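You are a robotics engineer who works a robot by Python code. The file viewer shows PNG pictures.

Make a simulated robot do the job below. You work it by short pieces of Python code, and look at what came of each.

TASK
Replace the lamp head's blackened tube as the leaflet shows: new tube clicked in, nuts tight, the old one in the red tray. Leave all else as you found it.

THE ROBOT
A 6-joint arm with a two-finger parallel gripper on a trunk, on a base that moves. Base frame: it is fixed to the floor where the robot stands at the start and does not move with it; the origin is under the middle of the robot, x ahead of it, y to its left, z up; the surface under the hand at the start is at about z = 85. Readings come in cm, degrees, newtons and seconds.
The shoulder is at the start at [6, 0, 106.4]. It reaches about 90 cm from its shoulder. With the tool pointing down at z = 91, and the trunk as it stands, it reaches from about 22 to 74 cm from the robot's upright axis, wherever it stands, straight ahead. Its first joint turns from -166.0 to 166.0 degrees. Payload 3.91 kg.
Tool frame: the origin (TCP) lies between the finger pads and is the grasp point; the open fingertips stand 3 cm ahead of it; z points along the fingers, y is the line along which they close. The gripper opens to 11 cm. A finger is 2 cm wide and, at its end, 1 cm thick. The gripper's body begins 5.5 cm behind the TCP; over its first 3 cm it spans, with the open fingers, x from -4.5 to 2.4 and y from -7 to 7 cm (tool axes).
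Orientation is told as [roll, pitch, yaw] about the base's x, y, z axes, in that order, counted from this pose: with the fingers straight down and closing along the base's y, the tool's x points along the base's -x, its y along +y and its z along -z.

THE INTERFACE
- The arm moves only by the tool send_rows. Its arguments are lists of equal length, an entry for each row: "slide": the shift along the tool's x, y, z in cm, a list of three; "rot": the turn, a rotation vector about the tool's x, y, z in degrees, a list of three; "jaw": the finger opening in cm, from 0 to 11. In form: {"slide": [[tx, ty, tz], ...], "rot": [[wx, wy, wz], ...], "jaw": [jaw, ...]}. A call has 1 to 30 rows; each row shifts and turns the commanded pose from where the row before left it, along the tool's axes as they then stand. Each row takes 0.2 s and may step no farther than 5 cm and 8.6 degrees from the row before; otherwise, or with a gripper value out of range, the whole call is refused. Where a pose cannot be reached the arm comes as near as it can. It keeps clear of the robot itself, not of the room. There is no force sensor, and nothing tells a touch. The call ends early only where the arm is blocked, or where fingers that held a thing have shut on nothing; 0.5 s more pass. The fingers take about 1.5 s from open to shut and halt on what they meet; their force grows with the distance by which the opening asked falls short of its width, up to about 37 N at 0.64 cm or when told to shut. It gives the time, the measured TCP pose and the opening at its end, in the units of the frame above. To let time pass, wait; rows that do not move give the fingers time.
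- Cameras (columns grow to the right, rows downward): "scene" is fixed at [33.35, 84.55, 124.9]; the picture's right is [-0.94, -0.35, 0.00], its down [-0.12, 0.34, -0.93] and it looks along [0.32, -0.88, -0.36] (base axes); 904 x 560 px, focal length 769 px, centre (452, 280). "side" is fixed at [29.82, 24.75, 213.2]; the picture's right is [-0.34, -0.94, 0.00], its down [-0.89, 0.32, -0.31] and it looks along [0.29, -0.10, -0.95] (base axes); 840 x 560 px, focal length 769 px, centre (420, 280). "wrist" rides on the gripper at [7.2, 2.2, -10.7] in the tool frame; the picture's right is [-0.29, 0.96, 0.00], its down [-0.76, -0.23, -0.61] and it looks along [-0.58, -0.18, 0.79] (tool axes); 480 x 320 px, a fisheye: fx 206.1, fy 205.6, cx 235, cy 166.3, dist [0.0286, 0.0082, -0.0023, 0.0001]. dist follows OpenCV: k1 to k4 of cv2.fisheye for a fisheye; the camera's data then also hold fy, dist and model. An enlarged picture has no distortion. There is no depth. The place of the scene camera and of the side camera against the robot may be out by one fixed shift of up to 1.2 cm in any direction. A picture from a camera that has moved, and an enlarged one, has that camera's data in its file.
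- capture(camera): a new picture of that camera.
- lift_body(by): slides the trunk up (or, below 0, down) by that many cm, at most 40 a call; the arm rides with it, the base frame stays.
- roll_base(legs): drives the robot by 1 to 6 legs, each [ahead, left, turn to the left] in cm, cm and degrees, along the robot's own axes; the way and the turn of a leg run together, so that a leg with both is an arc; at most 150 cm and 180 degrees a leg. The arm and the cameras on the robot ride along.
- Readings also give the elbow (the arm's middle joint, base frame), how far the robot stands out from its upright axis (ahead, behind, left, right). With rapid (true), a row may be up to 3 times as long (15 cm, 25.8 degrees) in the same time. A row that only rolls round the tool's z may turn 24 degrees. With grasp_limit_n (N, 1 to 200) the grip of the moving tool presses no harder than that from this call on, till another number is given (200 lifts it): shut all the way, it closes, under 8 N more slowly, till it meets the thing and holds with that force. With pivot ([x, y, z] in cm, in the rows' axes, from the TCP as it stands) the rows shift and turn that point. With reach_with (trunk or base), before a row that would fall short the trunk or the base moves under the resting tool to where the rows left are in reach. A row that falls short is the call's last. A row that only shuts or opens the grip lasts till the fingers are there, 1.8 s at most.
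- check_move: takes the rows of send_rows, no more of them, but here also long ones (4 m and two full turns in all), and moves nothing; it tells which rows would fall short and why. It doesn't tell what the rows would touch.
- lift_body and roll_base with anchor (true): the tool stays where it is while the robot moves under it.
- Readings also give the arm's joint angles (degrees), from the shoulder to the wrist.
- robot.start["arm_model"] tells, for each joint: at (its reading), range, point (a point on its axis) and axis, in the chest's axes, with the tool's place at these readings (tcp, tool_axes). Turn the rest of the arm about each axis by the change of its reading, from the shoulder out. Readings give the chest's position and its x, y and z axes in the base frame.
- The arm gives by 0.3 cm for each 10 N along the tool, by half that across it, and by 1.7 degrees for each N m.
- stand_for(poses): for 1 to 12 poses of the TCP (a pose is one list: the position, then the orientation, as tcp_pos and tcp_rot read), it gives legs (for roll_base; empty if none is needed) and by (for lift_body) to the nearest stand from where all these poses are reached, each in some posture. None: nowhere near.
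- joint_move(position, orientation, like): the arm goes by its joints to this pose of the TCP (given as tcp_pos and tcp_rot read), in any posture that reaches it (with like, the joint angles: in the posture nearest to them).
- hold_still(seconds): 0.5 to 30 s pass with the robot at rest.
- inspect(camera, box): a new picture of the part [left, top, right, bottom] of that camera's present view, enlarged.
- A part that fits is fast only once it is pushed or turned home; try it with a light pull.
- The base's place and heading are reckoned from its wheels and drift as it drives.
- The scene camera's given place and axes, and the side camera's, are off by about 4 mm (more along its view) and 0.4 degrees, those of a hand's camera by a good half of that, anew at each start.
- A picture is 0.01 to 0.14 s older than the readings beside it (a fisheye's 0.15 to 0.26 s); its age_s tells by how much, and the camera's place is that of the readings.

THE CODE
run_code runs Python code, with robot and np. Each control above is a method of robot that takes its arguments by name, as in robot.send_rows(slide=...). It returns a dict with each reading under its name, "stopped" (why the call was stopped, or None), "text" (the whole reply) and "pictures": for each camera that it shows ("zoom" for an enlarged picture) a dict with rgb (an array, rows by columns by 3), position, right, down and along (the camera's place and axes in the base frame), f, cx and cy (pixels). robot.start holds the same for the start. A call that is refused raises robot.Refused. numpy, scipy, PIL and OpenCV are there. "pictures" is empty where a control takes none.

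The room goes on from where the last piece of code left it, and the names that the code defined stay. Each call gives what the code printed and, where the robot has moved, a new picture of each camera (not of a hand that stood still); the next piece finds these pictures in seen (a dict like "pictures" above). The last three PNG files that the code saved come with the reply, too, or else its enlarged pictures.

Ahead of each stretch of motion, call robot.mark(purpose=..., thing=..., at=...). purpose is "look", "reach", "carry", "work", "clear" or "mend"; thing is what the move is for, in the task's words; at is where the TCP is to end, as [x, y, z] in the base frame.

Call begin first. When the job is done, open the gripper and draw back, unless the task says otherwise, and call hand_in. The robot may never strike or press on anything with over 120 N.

Request:
begin()

```text
The code runs in /workdir/runs/start0.
time_s: 0.0
tcp_pos: [42.63, -17.72, 111.81]
tcp_rot: [0.0, 0.0, 0.0]
width: 10.99
joint angles: [25.8, 17.9, 0.0, 83.6, 0.0, 78.5, -25.8]
elbow: [13.47, -3.57, 142.04]
trunk travel left (down, up): [-50.4, 8.6]
robot x, y, heading: [-0.24, 0.02, 0.1]
stands out: [47.8, 29.6, 29.6, 29.6]
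chest position: [0.08, -0.01, 106.46]
chest axes: [[1.0, 0.0, -0.0004], [0.0, 1.0, -0.0001], [0.0004, 0.0001, 1.0]]
at 0 s; pictures: scene, wrist, side
```

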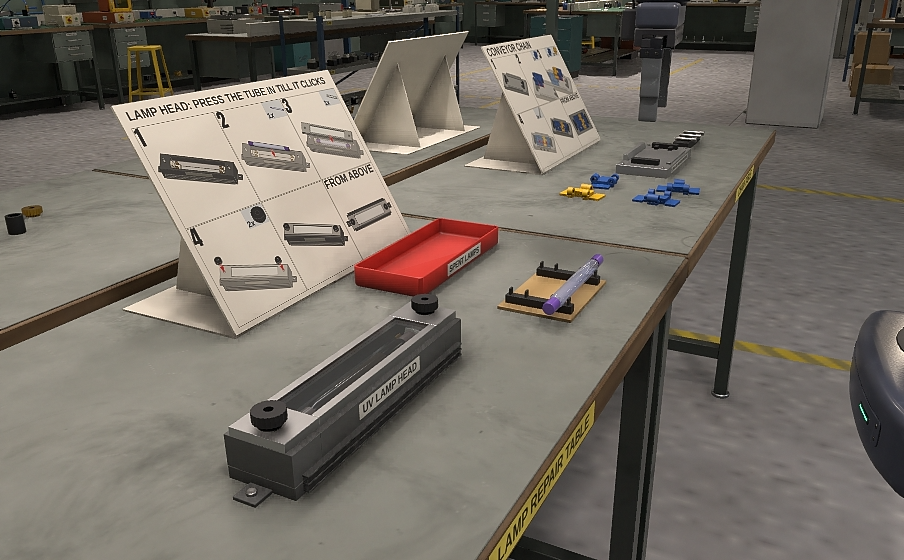

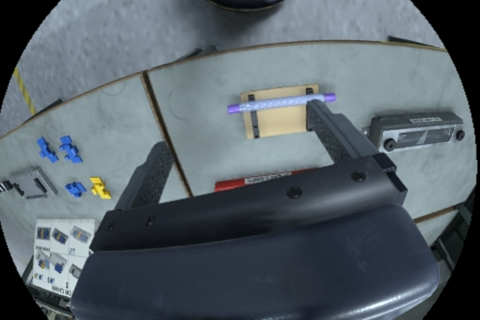

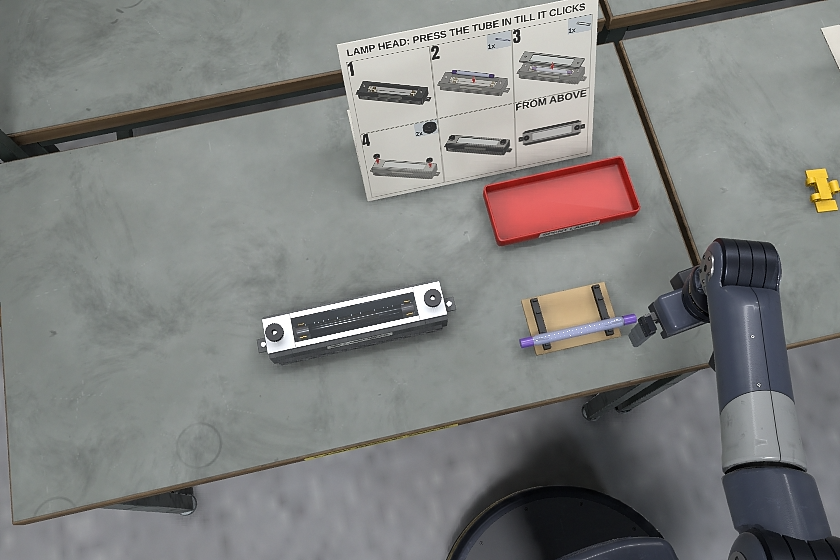

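```python
print(robot.start.keys()); print(robot.start['text']); print(robot.start['arm_model'])
r1=robot.inspect(camera='side', box=[330,0,610,200])
r2=robot.inspect(camera='scene', box=[100,60,420,340])
r3=robot.inspect(camera='scene', box=[210,280,480,510])
```

```text
dict_keys(['stopped', 'text', 'time_s', 'tcp_pos', 'tcp_rot', 'width', 'joint angles', 'elbow', 'trunk travel left (down, up)', 'robot x, y, heading', 'stands out', 'chest position', 'chest axes', 'pictures', 'arm_model'])
time_s: 0.0
tcp_pos: [42.63, -17.72, 111.81]
tcp_rot: [0.0, 0.0, 0.0]
width: 10.99
joint angles: [25.8, 17.9, 0.0, 83.6, 0.0, 78.5, -25.8]
elbow: [13.47, -3.57, 142.04]
trunk travel left (down, up): [-50.4, 8.6]
robot x, y, heading: [-0.24, 0.02, 0.1]
stands out: [47.8, 29.6, 29.6, 29.6]
chest position: [0.08, -0.01, 106.46]
chest axes: [[1.0, 0.0, -0.0004], [0.0, 1.0, -0.0001], [0.0004, 0.0001, 1.0]]
{'at': [25.81, 17.88, 0.0, 83.6, -0.01, 78.52, -25.81], 'range': [[-164.0, 164.0], [-84.0, 118.0], [0.0, 0.0], [2.0, 152.0], [-164.0, 164.0], [-115.0, 115.0], [-172.0, 172.0]], 'point': [[5.96, -0.01, -16.54], [5.95, -0.01, 0.02], [8.97, -1.47, 10.41], [13.43, -3.64, 35.58], [22.38, -7.97, 30.51], [42.54, -17.72, 25.97], [42.54, -17.72, 18.97]], 'axis': [[0.0004, 0.0001, -1.0], [0.4354, 0.9002, 0.0003], [0.0, 0.0, 0.0], [0.4354, 0.9002, 0.0003], [0.8823, -0.4267, -0.1988], [0.4354, 0.9002, 0.0002], [0.0004, 0.0, -1.0]], 'slides': [False, False, False, False, False, False, False], 'tcp': [42.55, -17.71, 5.47], 'tool_axes': [[-1.0, -0.0001, -0.0004], [-0.0001, 1.0, 0.0], [0.0004, 0.0, -1.0]]}
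at 0 s; pictures: 002_zoom.png, 003_zoom.png, 004_zoom.png
```

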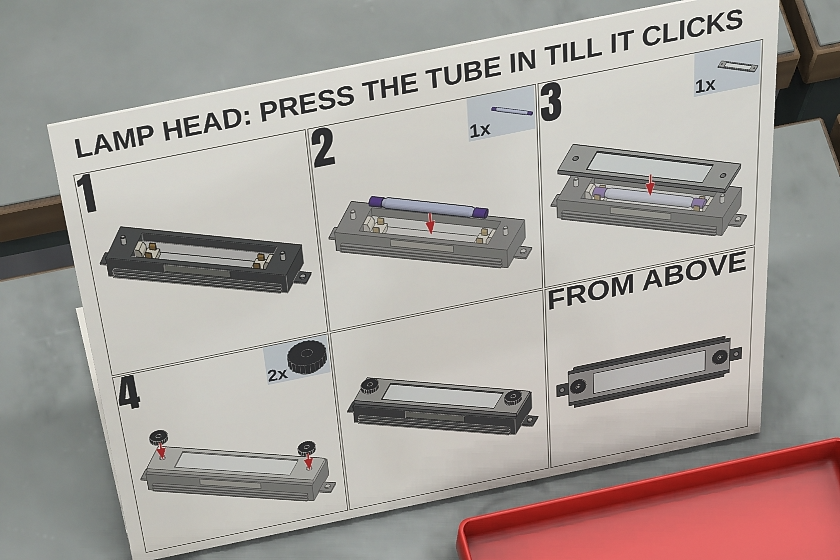

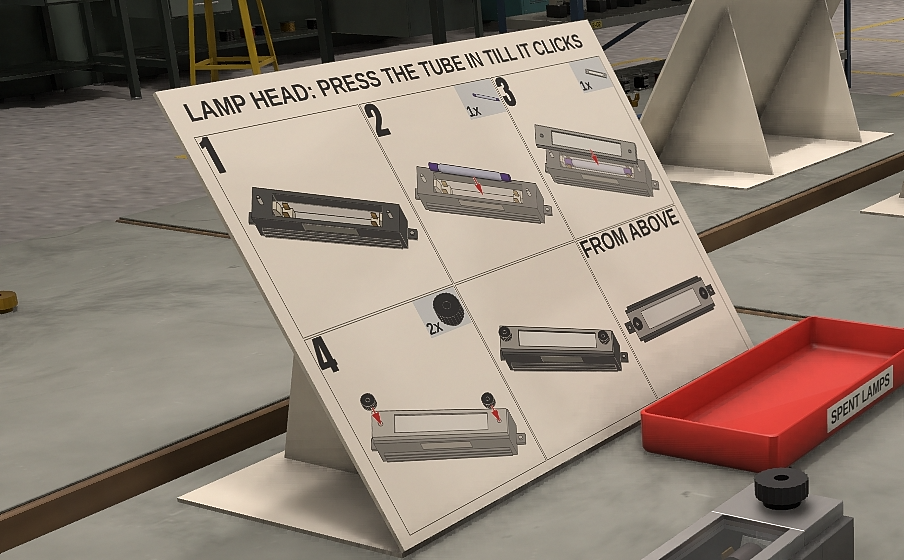

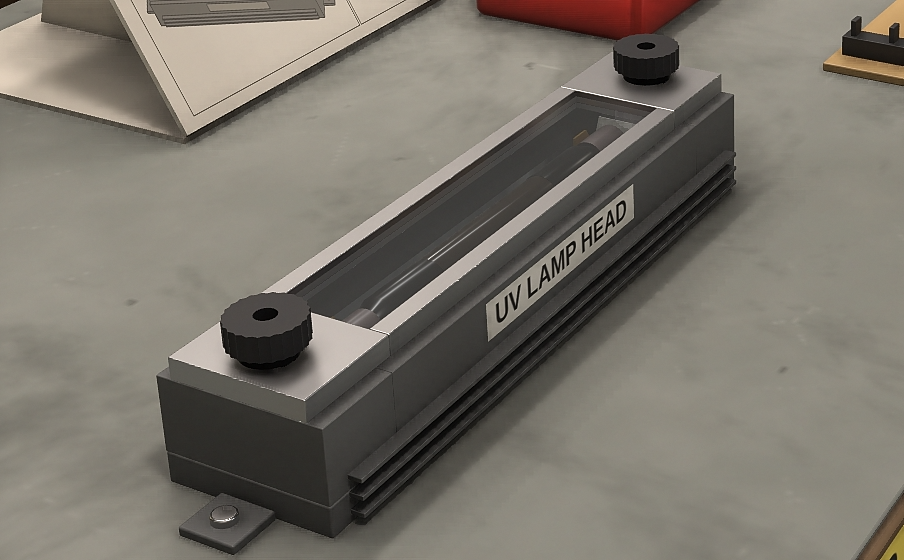

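```python
r1=robot.inspect(camera='side', box=[345,55,441,119])
r2=robot.inspect(camera='side', box=[428,45,524,109])
r3=robot.inspect(camera='side', box=[505,35,601,99])
print({k:v for k,v in r1['pictures']['zoom'].items() if k!='rgb'})
```

```text
{'position': array([ 29.82,  24.75, 213.2 ]), 'right': array([-0.3412, -0.94  ,  0.    ]), 'down': array([-0.8948,  0.3248, -0.3065]), 'along': array([ 0.2881, -0.1046, -0.9519]), 'f': 6731.3, 'cx': 656.2, 'cy': 1968.8, 'age_s': 0.051}
at 0 s; pictures: 005_zoom.png, 006_zoom.png, 007_zoom.png
```

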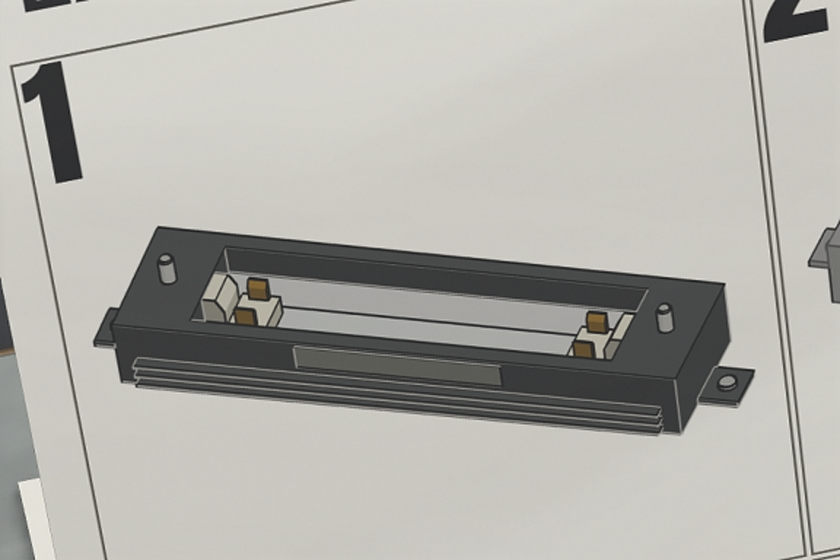

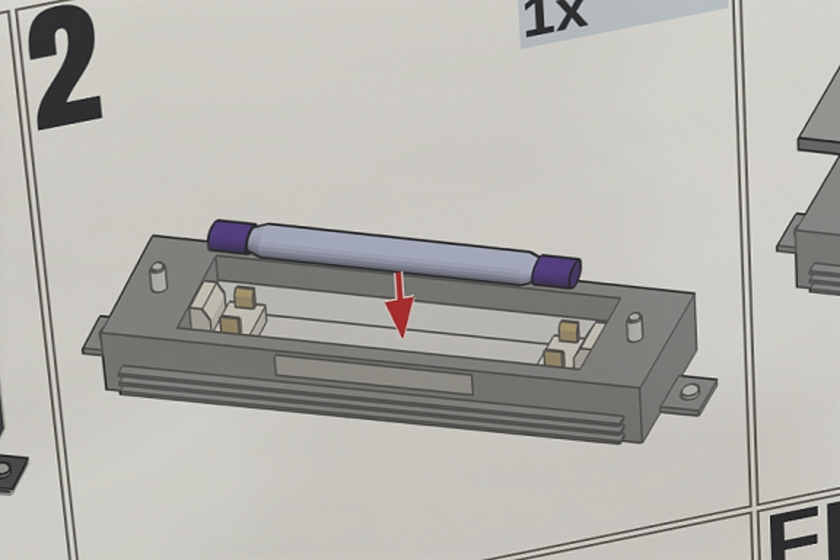

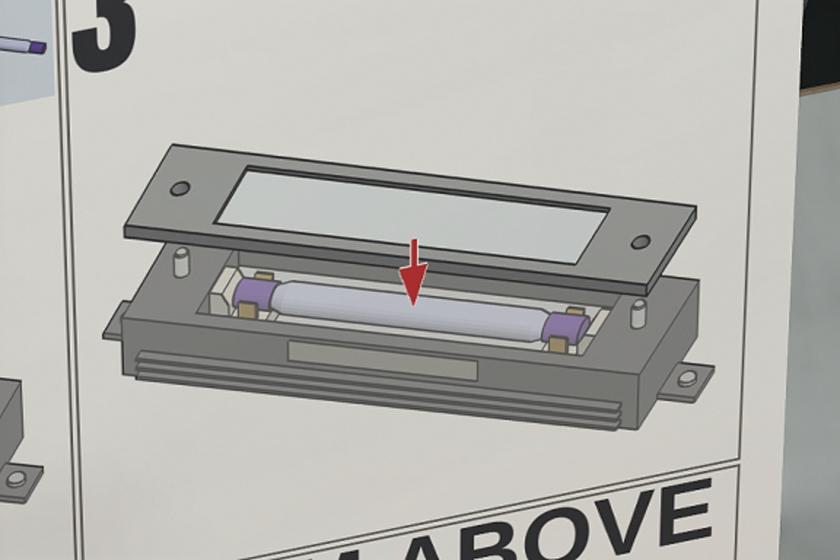

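```python
s1=robot.inspect(camera='side', box=[245,260,470,410])['pictures']['zoom']
s2=robot.inspect(camera='side', box=[505,270,655,370])['pictures']['zoom']
s3=robot.inspect(camera='scene', box=[480,240,630,333])['pictures']['zoom']
```

```text
at 0 s; pictures: 008_zoom.png, 009_zoom.png, 010_zoom.png
```

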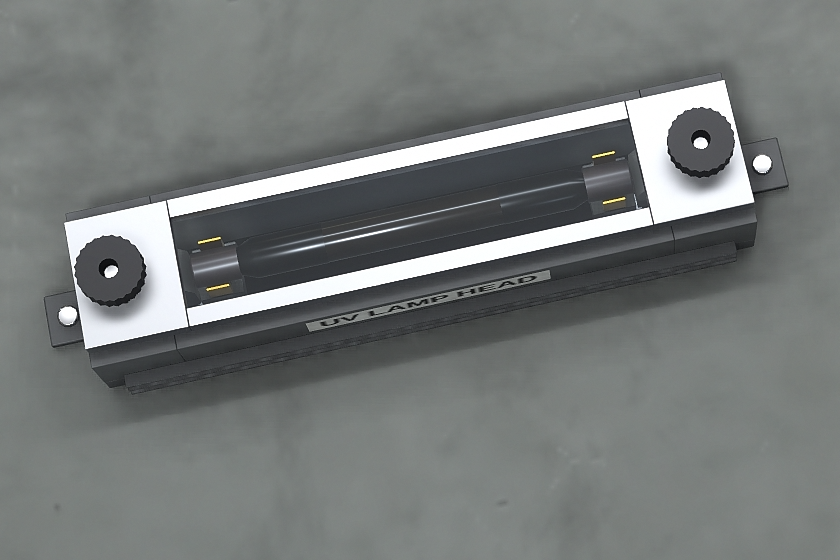

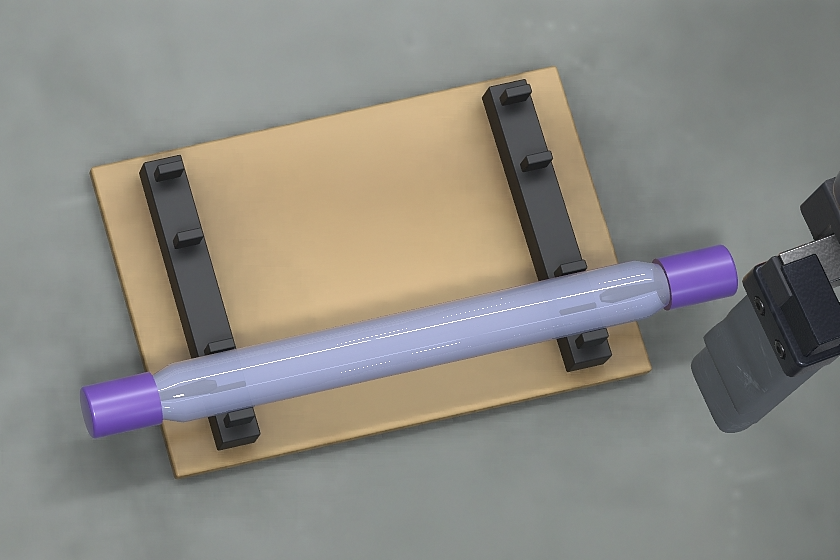

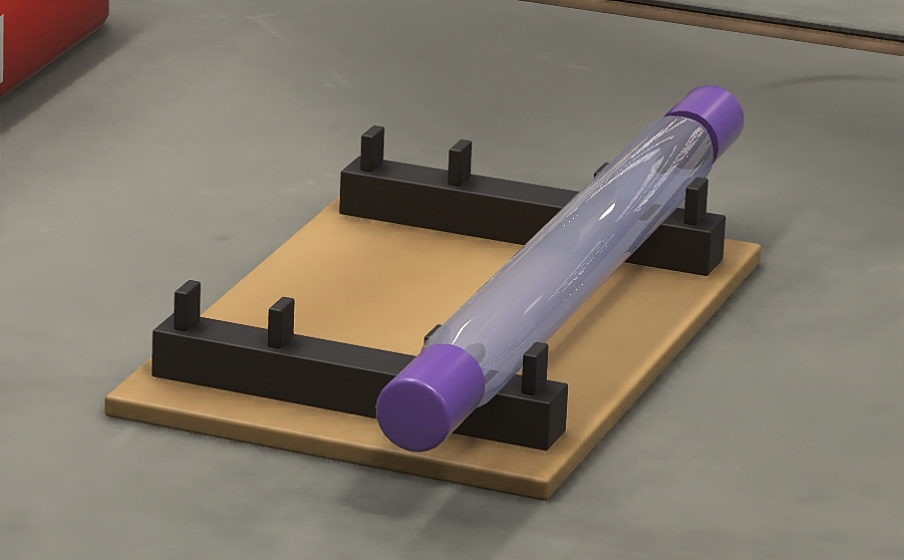

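```python
import cv2
from PIL import Image
from scipy.spatial.transform import Rotation as Rot
def ray(p,u,v):
    if p.get('dist') is not None and len(p.get('dist'))>0:
        K=np.array([[p['f'],0,p['cx']],[0,p.get('fy',p['f']),p['cy']],[0,0,1.]])
        x,y=cv2.fisheye.undistortPoints(np.array([[[u,v]]],float),K,np.array(p['dist'],float))[0,0]
    else:
        x=(u-p['cx'])/p['f']; y=(v-p['cy'])/p['f']
    d=np.array(p['right'])*x+np.array(p['down'])*y+np.array(p['along'])
    return np.array(p['position'],float), d/np.linalg.norm(d)
def onz(p,u,v,z):
    o,d=ray(p,u,v); return o+d*(z-o[2])/d[2]
def tri(*obs):
    A=np.zeros((3,3));b=np.zeros(3);rs=[ray(*o) for o in obs]
    for o,d in rs:
        M=np.eye(3)-np.outer(d,d);A+=M;b+=M@o
    X=np.linalg.solve(A,b)
    return X,[round(float(np.linalg.norm(np.cross(X-o,d))),3) for o,d in rs]
def proj(p,X):
    q=np.array(X,float)-p['position']; c=np.array([q@p['right'],q@p['down'],q@p['along']])
    if p.get('dist') is not None and len(p.get('dist'))>0:
        K=np.array([[p['f'],0,p['cx']],[0,p.get('fy',p['f']),p['cy']],[0,0,1.]])
        return cv2.fisheye.distortPoints((c[:2]/c[2]).reshape(1,1,2),K,np.array(p['dist'],float))[0,0]
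    return np.array([p['cx']+p['f']*c[0]/c[2],p['cy']+p['f']*c[1]/c[2]])
def Z(cam,box): return robot.inspect(camera=cam,box=[int(b) for b in box])['pictures']['zoom']
np.set_printoptions(precision=2,suppress=True)
a1=Z('side',[250,305,325,355]); a2=Z('side',[392,275,467,325]); a3=Z('side',[610,295,700,355])
```

```text
at 0 s; pictures: 011_zoom.png, 012_zoom.png, 013_zoom.png
```

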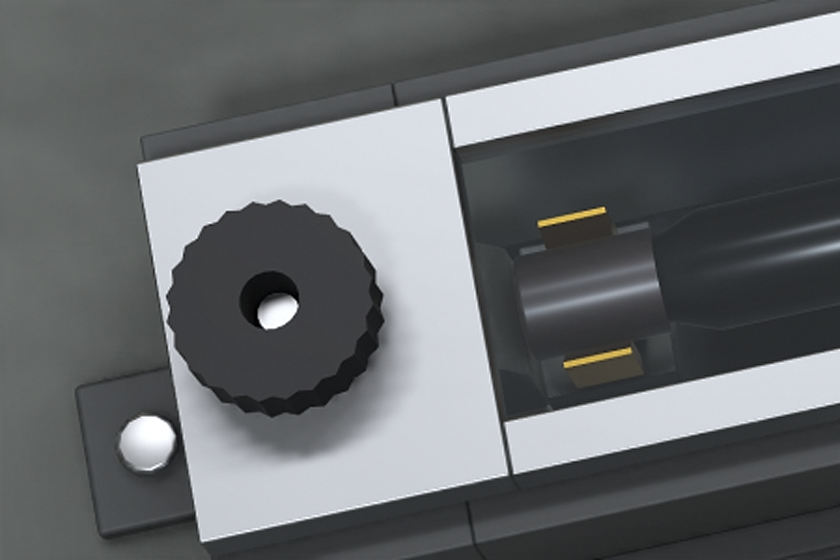

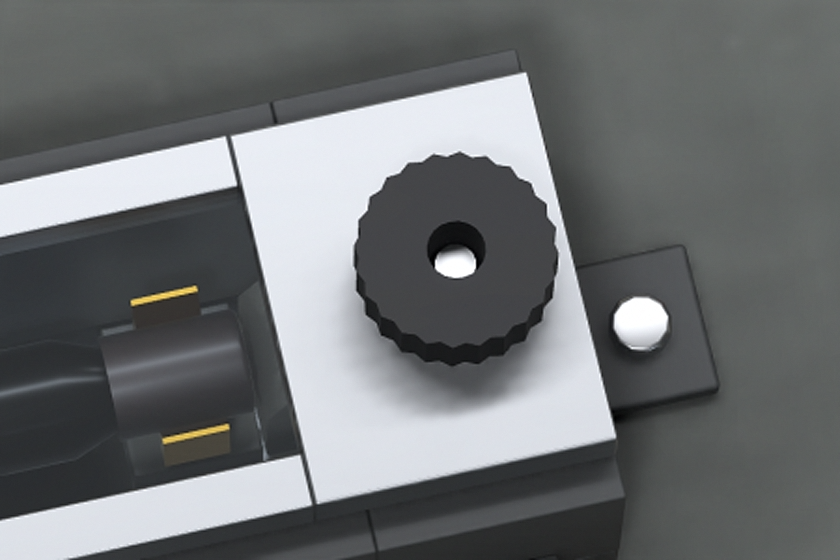

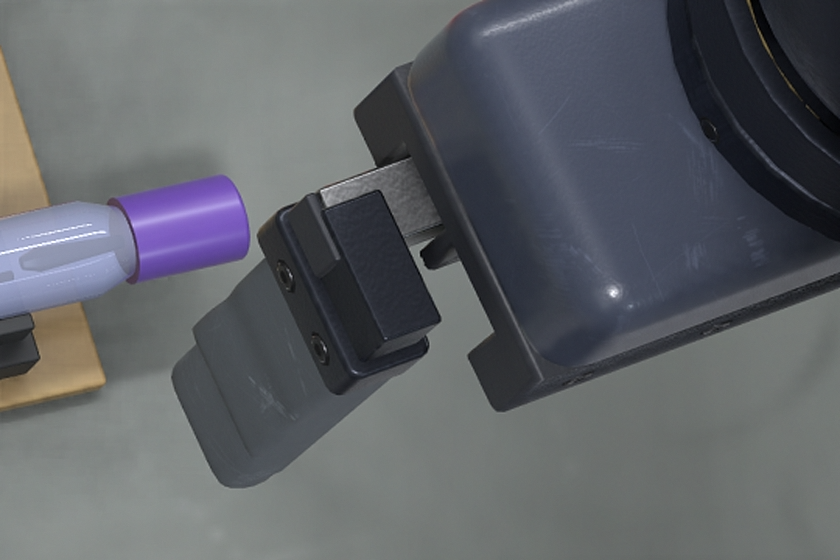

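```python
b1=Z('scene',[190,385,390,510]); b2=Z('scene',[365,285,485,360]); b3=Z('scene',[560,0,770,130])
```

```text
at 0 s; pictures: 014_zoom.png, 015_zoom.png, 016_zoom.png
```

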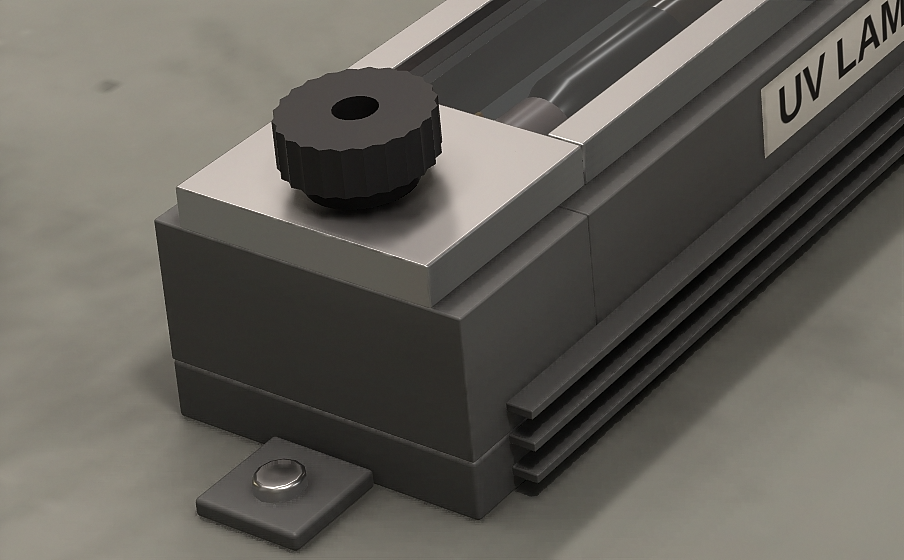

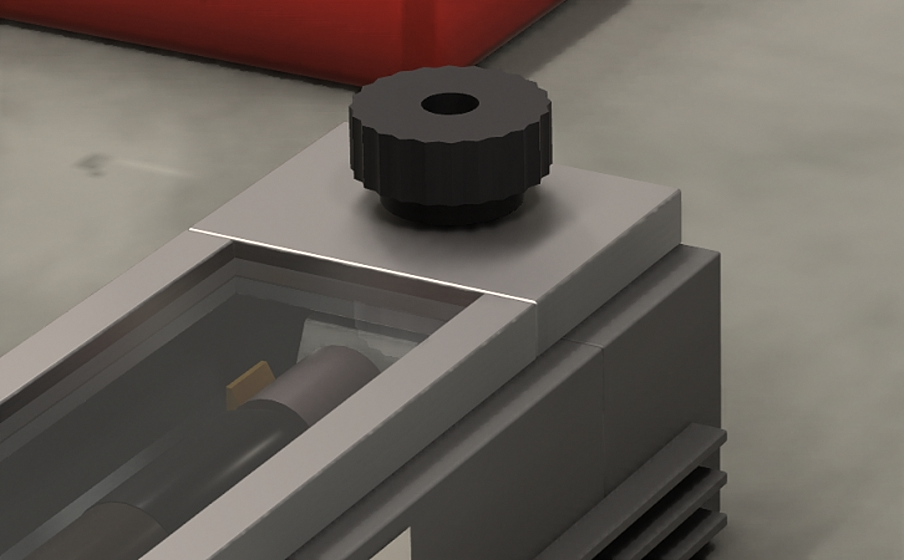

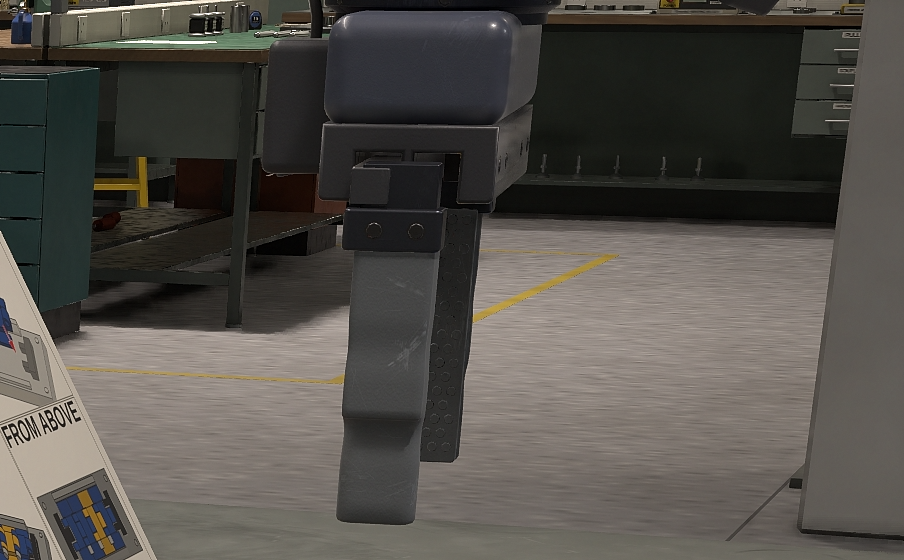

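```python
P={}
P['nutL']=tri((a1,269,300),(b1,355,107))
P['nutR']=tri((a2,457,249),(b2,450,103))
P['cov_LF']=tri((a1,137,165),(b1,177,187))
P['cov_LN']=tri((a1,202,541),(b1,429,266))
P['cov_RN']=tri((a2,615,438),(b2,680,189))
P['seam_RF']=tri((a2,230,136),(b2,190,229))
P['seam_RN']=tri((a2,315,505),(b2,536,302))
P['seam_LN']=tri((a1,510,475),(b1,582,145))
P['boltL']=tri((a1,146,441),(b1,279,472))
P['tabLF']=tri((a1,76,387),(b1,196,501))
P['tabLN']=tri((a1,100,537),(b1,296,537))
P['bodyLF']=tri((a1,141,137),(b1,154,220))
P['screw1']=tri((a3,285,275),(b3,374,231))
P['screw2']=tri((a3,320,348),(b3,416,232))
P['cardLN']=tri((s2,176,475),(s3,547,483))
P['cardLF']=tri((s2,90,168),(s3,106,399))
P['cardRN']=tri((s2,651,369),(s3,761,245))
for k,v in P.items(): print(k,v)
print('cov RF', onz(a2,526,72,P['cov_RN'][0][2]))
tcp=np.array(robot.start['tcp_pos'])
for dx in (-1,1):
  for dy in (5.5,6.5,-5.5):
    X=tcp+[dx,dy,-3]; print(dx,dy,proj(a3,X),proj(b3,X))
w=robot.start['pictures']['wrist']; print({k:v for k,v in w.items() if k!='rgb'})
for k in ['nutL','nutR','cardLN','cardLF','cardRN']: print(k,proj(w,P[k][0]))
w1=Z('wrist',[215,70,350,160]); w2=Z('wrist',[355,90,475,170])
print({k:v for k,v in w1.items() if k!='rgb'})
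```

```text
nutL (array([66.83, 36.9 , 91.58]), [0.441, 0.441])
nutR (array([63.43, 10.56, 91.85]), [0.407, 0.407])
cov_LF (array([69.95, 38.32, 90.01]), [0.451, 0.451])
cov_LN (array([64.14, 38.99, 90.  ]), [0.403, 0.403])
cov_RN (array([60.28,  9.18, 90.36]), [0.376, 0.376])
seam_RF (array([66.67, 12.96, 90.28]), [0.406, 0.406])
seam_RN (array([60.86, 13.7 , 90.31]), [0.386, 0.386])
seam_LN (array([63.54, 34.46, 90.07]), [0.411, 0.411])
boltL (array([67.2 , 39.89, 85.38]), [0.417, 0.417])
tabLF (array([68.49, 40.71, 84.98]), [0.42, 0.42])
tabLN (array([66.12, 41.01, 85.01]), [0.422, 0.422])
bodyLF (array([70.63, 38.24, 89.09]), [0.449, 0.449])
screw1 (array([ 43.85, -10.35, 117.34]), [0.33, 0.33])
screw2 (array([ 42.75, -10.37, 117.35]), [0.331, 0.331])
cardLN (array([49.53, -3.19, 85.65]), [0.291, 0.291])
cardLF (array([59.41, -4.39, 85.6 ]), [0.34, 0.34])
cardRN (array([ 47.61, -17.96,  85.85]), [0.294, 0.294])
cov RF [65.68  8.35 90.36]
-1 5.5 [295.27 494.27] [447.29 544.43]
-1 6.5 [233.95 516.78] [443.55 550.24]
-1 -5.5 [961.96 249.5 ] [484.24 487.04]
1 5.5 [238.45 371.01] [374.79 540.22]
1 6.5 [177.4  393.28] [370.4  545.95]
1 -5.5 [902.2  128.86] [418.27 483.58]
{'position': array([ 35.58, -15.53, 122.41]), 'right': array([ 0.29,  0.96, -0.  ]), 'down': array([ 0.76, -0.23,  0.61]), 'along': array([ 0.58, -0.18, -0.79]), 'f': 206.1, 'cx': 235.0, 'cy': 166.3, 'fy': 205.6, 'dist': array([ 0.03,  0.01, -0.  ,  0.  ]), 'model': 'fisheye', 'age_s': 0.238}
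nutL [460.59 139.52]
nutR [391.   150.36]
cardLN [319.24  89.22]
cardLF [318.07 134.32]
cardRN [241.38  98.39]
{'position': array([ 35.58, -15.53, 122.41]), 'right': array([ 0.29,  0.96, -0.  ]), 'down': array([ 0.76, -0.23,  0.61]), 'along': array([ 0.58, -0.18, -0.79]), 'f': 622.0, 'cx': 64.7, 'cy': 423.6, 'age_s': 0.238}
at 0 s; pictures: 017_zoom.png, 018_zoom.png
```

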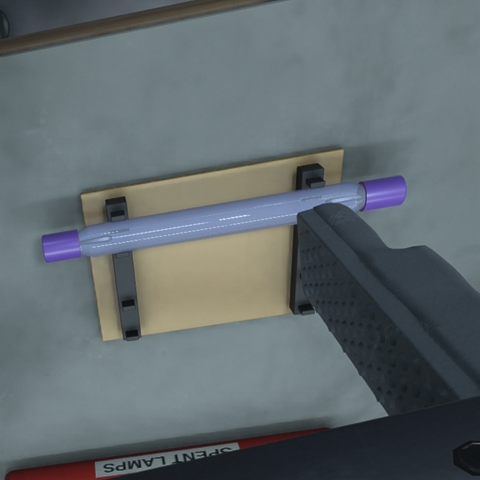

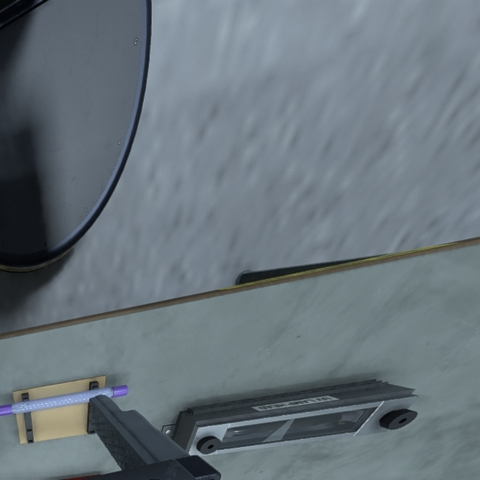

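```python
sd=robot.start['pictures']['side']; sc=robot.start['pictures']['scene']
for n,(u,v,z) in dict(edge1=(12,522,85),edge2=(380,438,85),edge3=(705,366,85),leafL=(367,201,85),leafR=(591,154,85),tray1=(484,187,88),tray2=(623,157,88),tray3=(640,210,88),tray4=(497,242,88),leg1=(592,412,0),leg2=(188,508,0)).items():
    print(n,onz(sd,u,v,z))
print('leaf top',tri((sd,337,44),(sc,112,106)),tri((sd,598,-10),(sc,328,68)))
print('tube', onz(s2,88,412,88),onz(s2,733,270,88))
print(tri((s2,88,412),(s3,412,415)))
poses=[[66.5,36.9,93,0,0,0],[66.5,36.9,103,0,0,0],[63.2,10.6,93,0,0,0],[51,-11,89,0,0,83],[74,-17,90,0,0,83],[74,-17,100,0,0,83],[53,25,88,0,0,83]]
print(robot.stand_for(poses=poses))
t1=Z('side',[470,140,650,260]); t2=Z('side',[400,380,670,560])
```

```text
edge1 [52.76 85.42 85.  ]
edge2 [45.24 26.14 85.  ]
edge3 [ 37.84 -29.4   85.  ]
leafL [86.02 14.56 85.  ]
leafR [ 80.83 -27.39  85.  ]
tray1 [80.17 -5.64 88.  ]
tray2 [ 77.12 -31.35  88.  ]
tray3 [ 66.67 -29.85  88.  ]
tray4 [69.67 -3.95 88.  ]
leg1 [ 42.19 -30.23   0.  ]
leg2 [55.54 81.01  0.  ]
leaf top (array([101.38,  12.83, 111.49]), [0.502, 0.502]) (array([ 96.13, -28.86, 112.19]), [0.293, 0.293])
tube [51.53 -0.98 88.  ] [ 48.97 -20.85  88.  ]
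(array([51.92, -1.  , 87.7 ]), [0.331, 0.331])
{'stopped': None, 'text': 'legs: [[15.0, 7.5, 0.0]]\nby: 0.0', 'legs': [[15.0, 7.5, 0.0]], 'by': 0.0, 'pictures': {}}
at 0 s; pictures: scene, wrist, side, 020_zoom.png, 021_zoom.png
```

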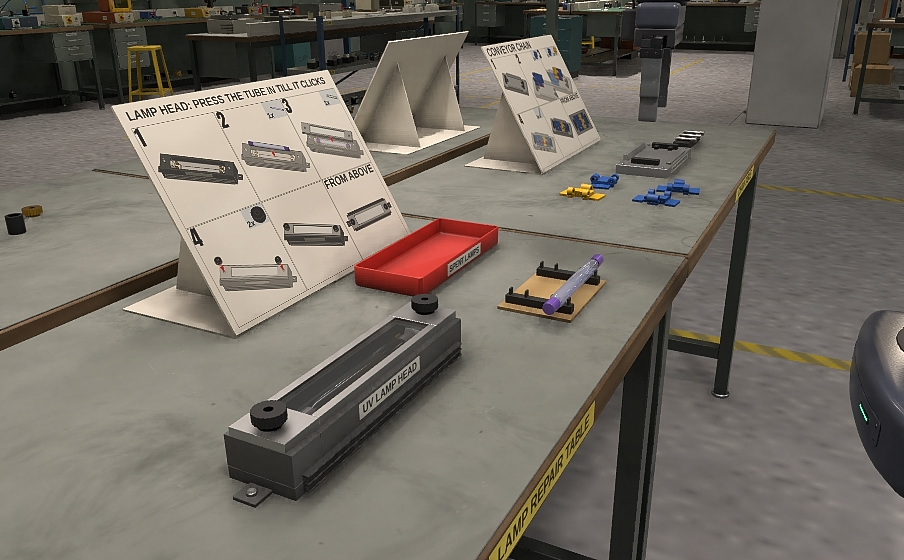

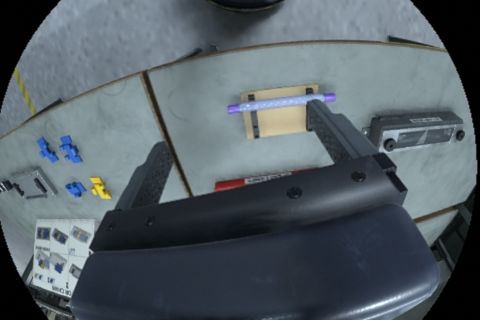

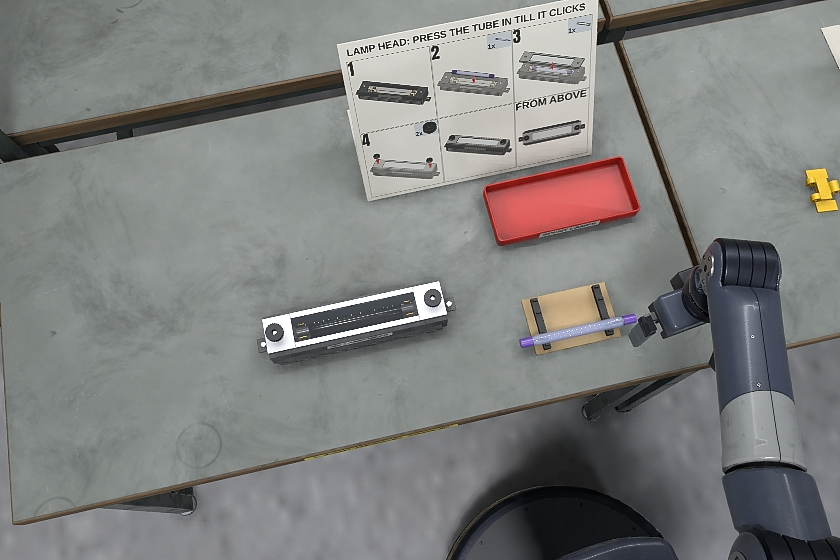

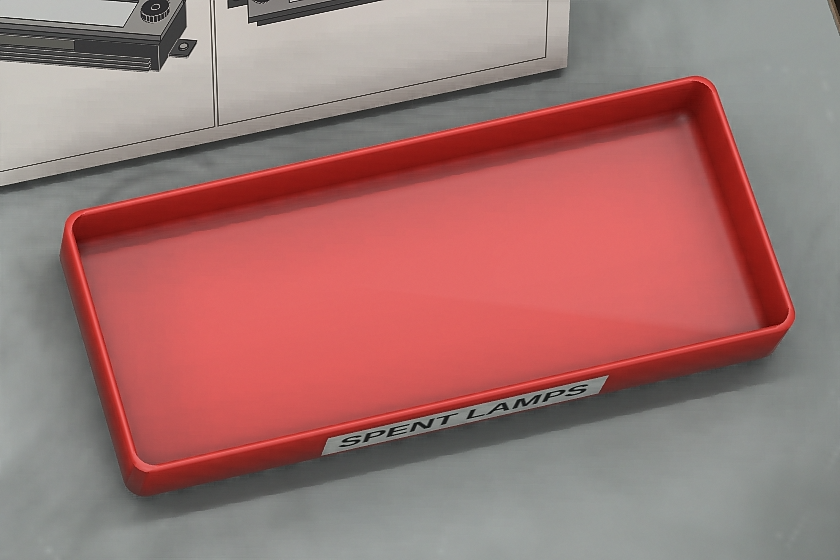

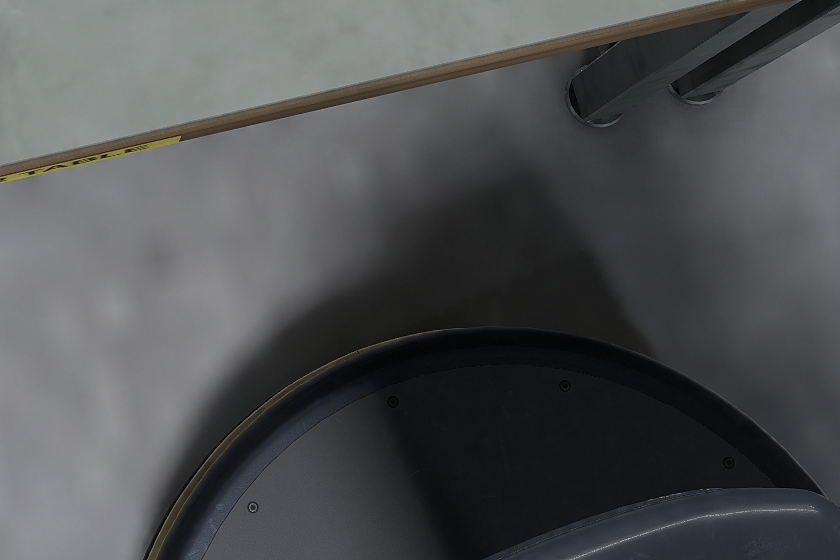

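```python
robot.mark(purpose='reach',thing='right nut of the lamp head',at=[55.6,-9.7,111.8])
r=robot.roll_base(legs=[[13,8,0]]); print(r['text'])
last=r
```

```text
time_s: 1.6
tcp_pos: [55.79, -9.56, 111.89]
tcp_rot: [0.0, 0.1, 0.1]
width: 10.99
joint angles: [25.8, 17.9, 0.0, 83.5, 0.0, 78.6, -25.8]
elbow: [26.31, 4.39, 141.96]
trunk travel left (down, up): [-50.4, 8.6]
robot x, y, heading: [13.0, 8.07, 0.3]
stands out: [47.8, 29.6, 29.6, 29.6]
chest position: [13.03, 8.1, 106.38]
chest axes: [[1.0, 0.0014, -0.0005], [-0.0014, 1.0, -0.0001], [0.0005, 0.0001, 1.0]]
at 2 s; pictures: scene, wrist, side
```

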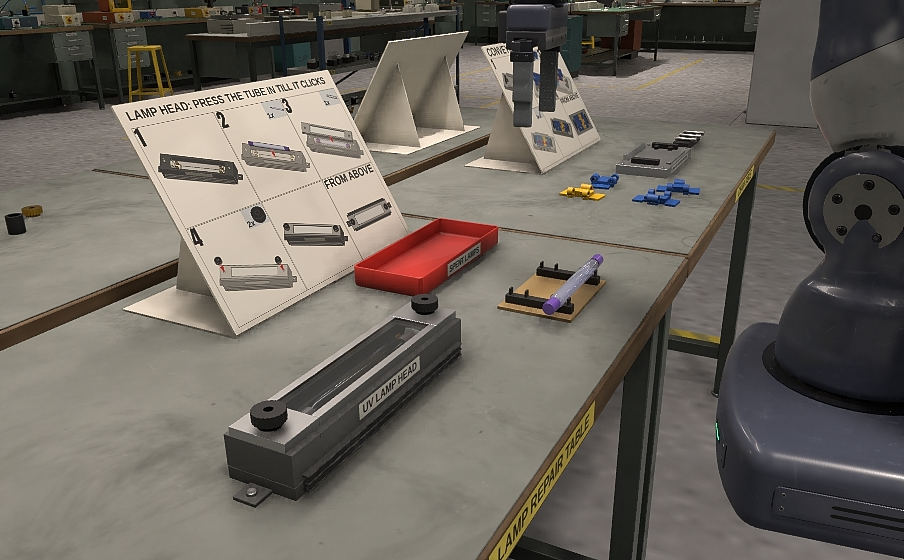

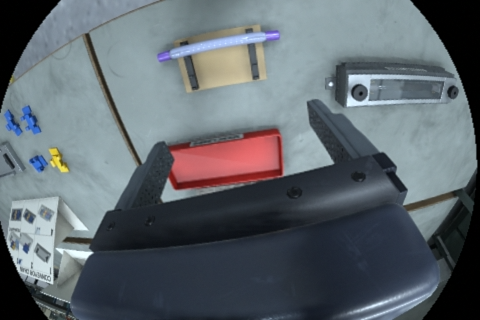

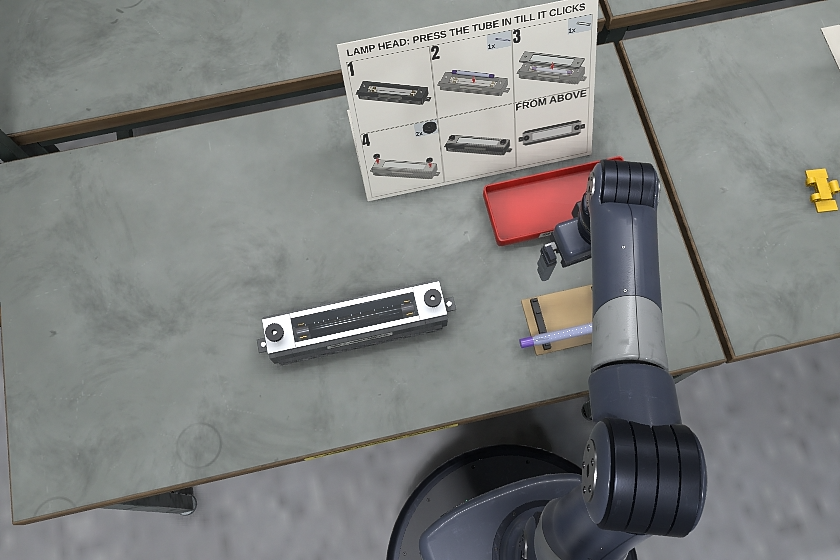

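```python
pose1=dict(pos=np.array(last['tcp_pos']),rot=np.array(last['tcp_rot']))
def big(p,name,k=2):
    Image.fromarray(p['rgb']).resize((p['rgb'].shape[1]*k,p['rgb'].shape[0]*k),Image.BICUBIC).save(name)
    q=dict(p); q['f']=p['f']*k; q['cx']=p['cx']*k; q['cy']=p['cy']*k
    if 'fy' in q: q['fy']=p['fy']*k
    q['rgb']=np.array(Image.open(name)); return q
W1=seen['wrist']
w3=big(Z('wrist',[150,10,290,105]),'w3.png'); w4=big(Z('wrist',[322,55,392,120]),'w4.png'); w5=big(Z('wrist',[415,62,467,114]),'w5.png')
with np.printoptions(precision=4):
  for p in (W1,w3,w4,w5): print({k:v for k,v in p.items() if k!='rgb'})
```

```text
{'position': array([ 48.64,  -7.38, 122.4 ]), 'right': array([ 0.2889,  0.9574, -0.0008]), 'down': array([ 0.7607, -0.2291,  0.6072]), 'along': array([ 0.5812, -0.176 , -0.7945]), 'f': 206.1, 'cx': 235.0, 'cy': 166.3, 'fy': 205.6, 'dist': array([ 0.0286,  0.0082, -0.0023,  0.0001]), 'model': 'fisheye', 'age_s': 0.218}
{'position': array([ 48.64,  -7.38, 122.4 ]), 'right': array([ 0.2889,  0.9574, -0.0008]), 'down': array([ 0.7607, -0.2291,  0.6072]), 'along': array([ 0.5812, -0.176 , -0.7945]), 'f': 1102.2, 'cx': 591.8, 'cy': 1194.6, 'age_s': 0.218}
{'position': array([ 48.64,  -7.38, 122.4 ]), 'right': array([ 0.2889,  0.9574, -0.0008]), 'down': array([ 0.7607, -0.2291,  0.6072]), 'along': array([ 0.5812, -0.176 , -0.7945]), 'f': 1621.2, 'cx': -736.6, 'cy': 1279.0, 'age_s': 0.218}
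{'position': array([ 48.64,  -7.38, 122.4 ]), 'right': array([ 0.2889,  0.9574, -0.0008]), 'down': array([ 0.7607, -0.2291,  0.6072]), 'along': array([ 0.5812, -0.176 , -0.7945]), 'f': 532.8, 'cx': -182.8, 'cy': 1142.2, 'age_s': 0.218}
at 2 s; pictures: w3.png, w4.png, w5.png
```

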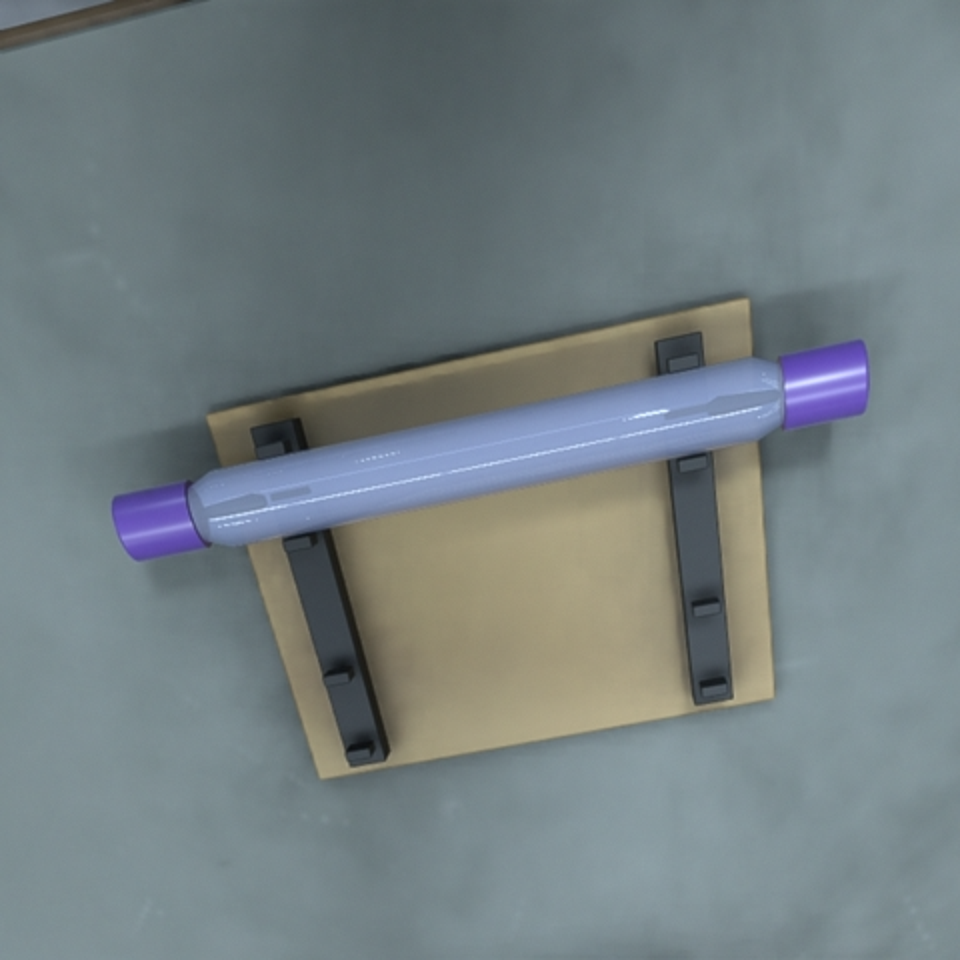

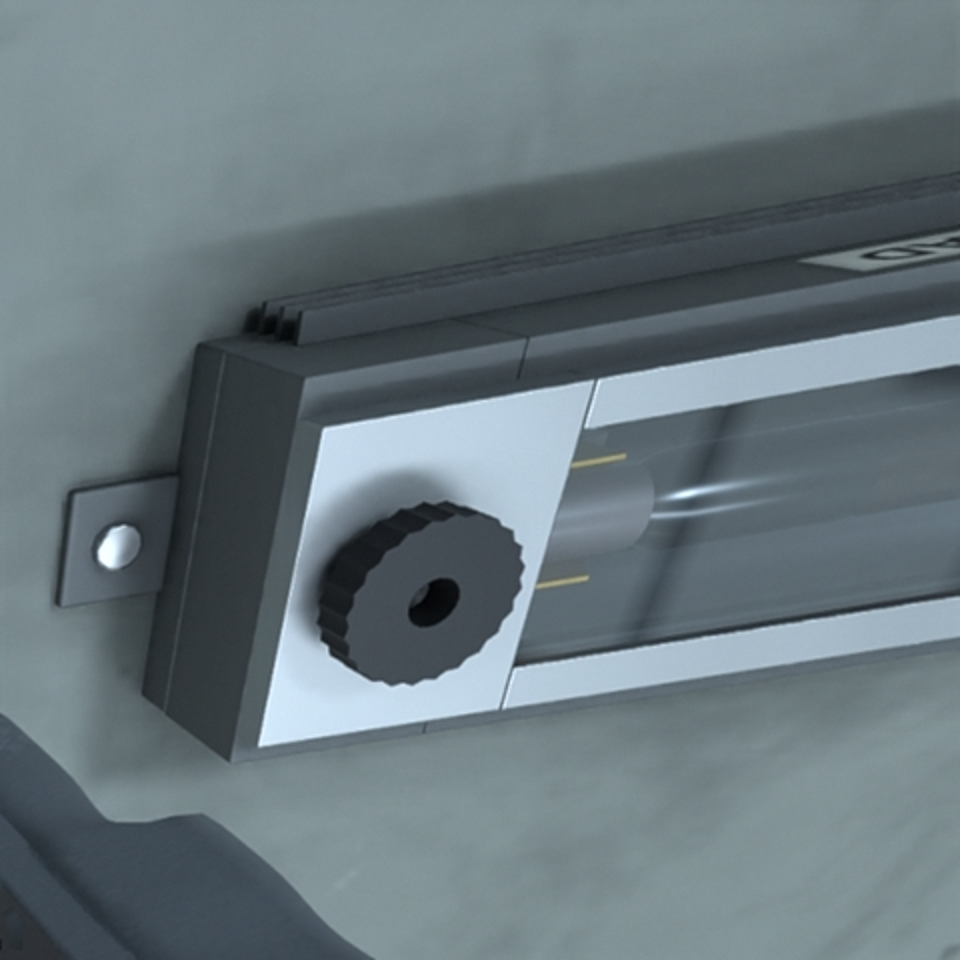

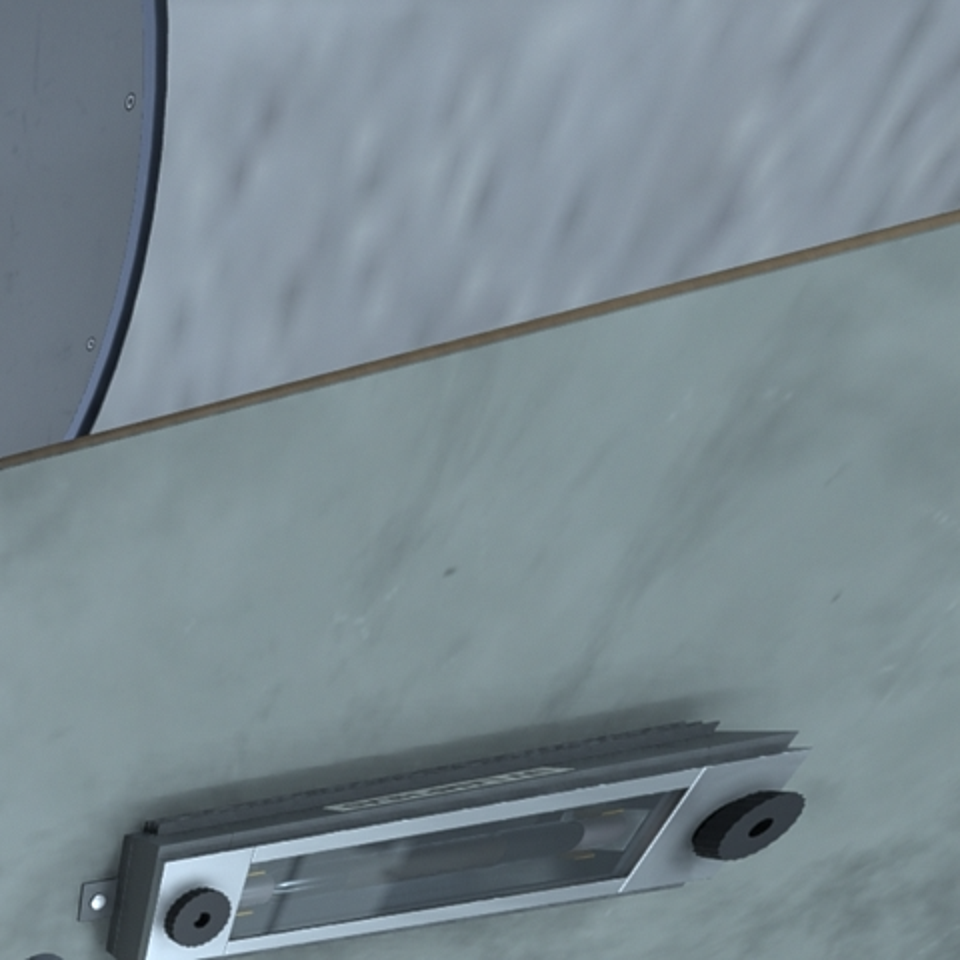

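```python
a4=Z('side',[520,225,610,285]); b4=Z('scene',[440,15,634,135])
```

```text
at 2 s; pictures: 028_zoom.png, 029_zoom.png
```

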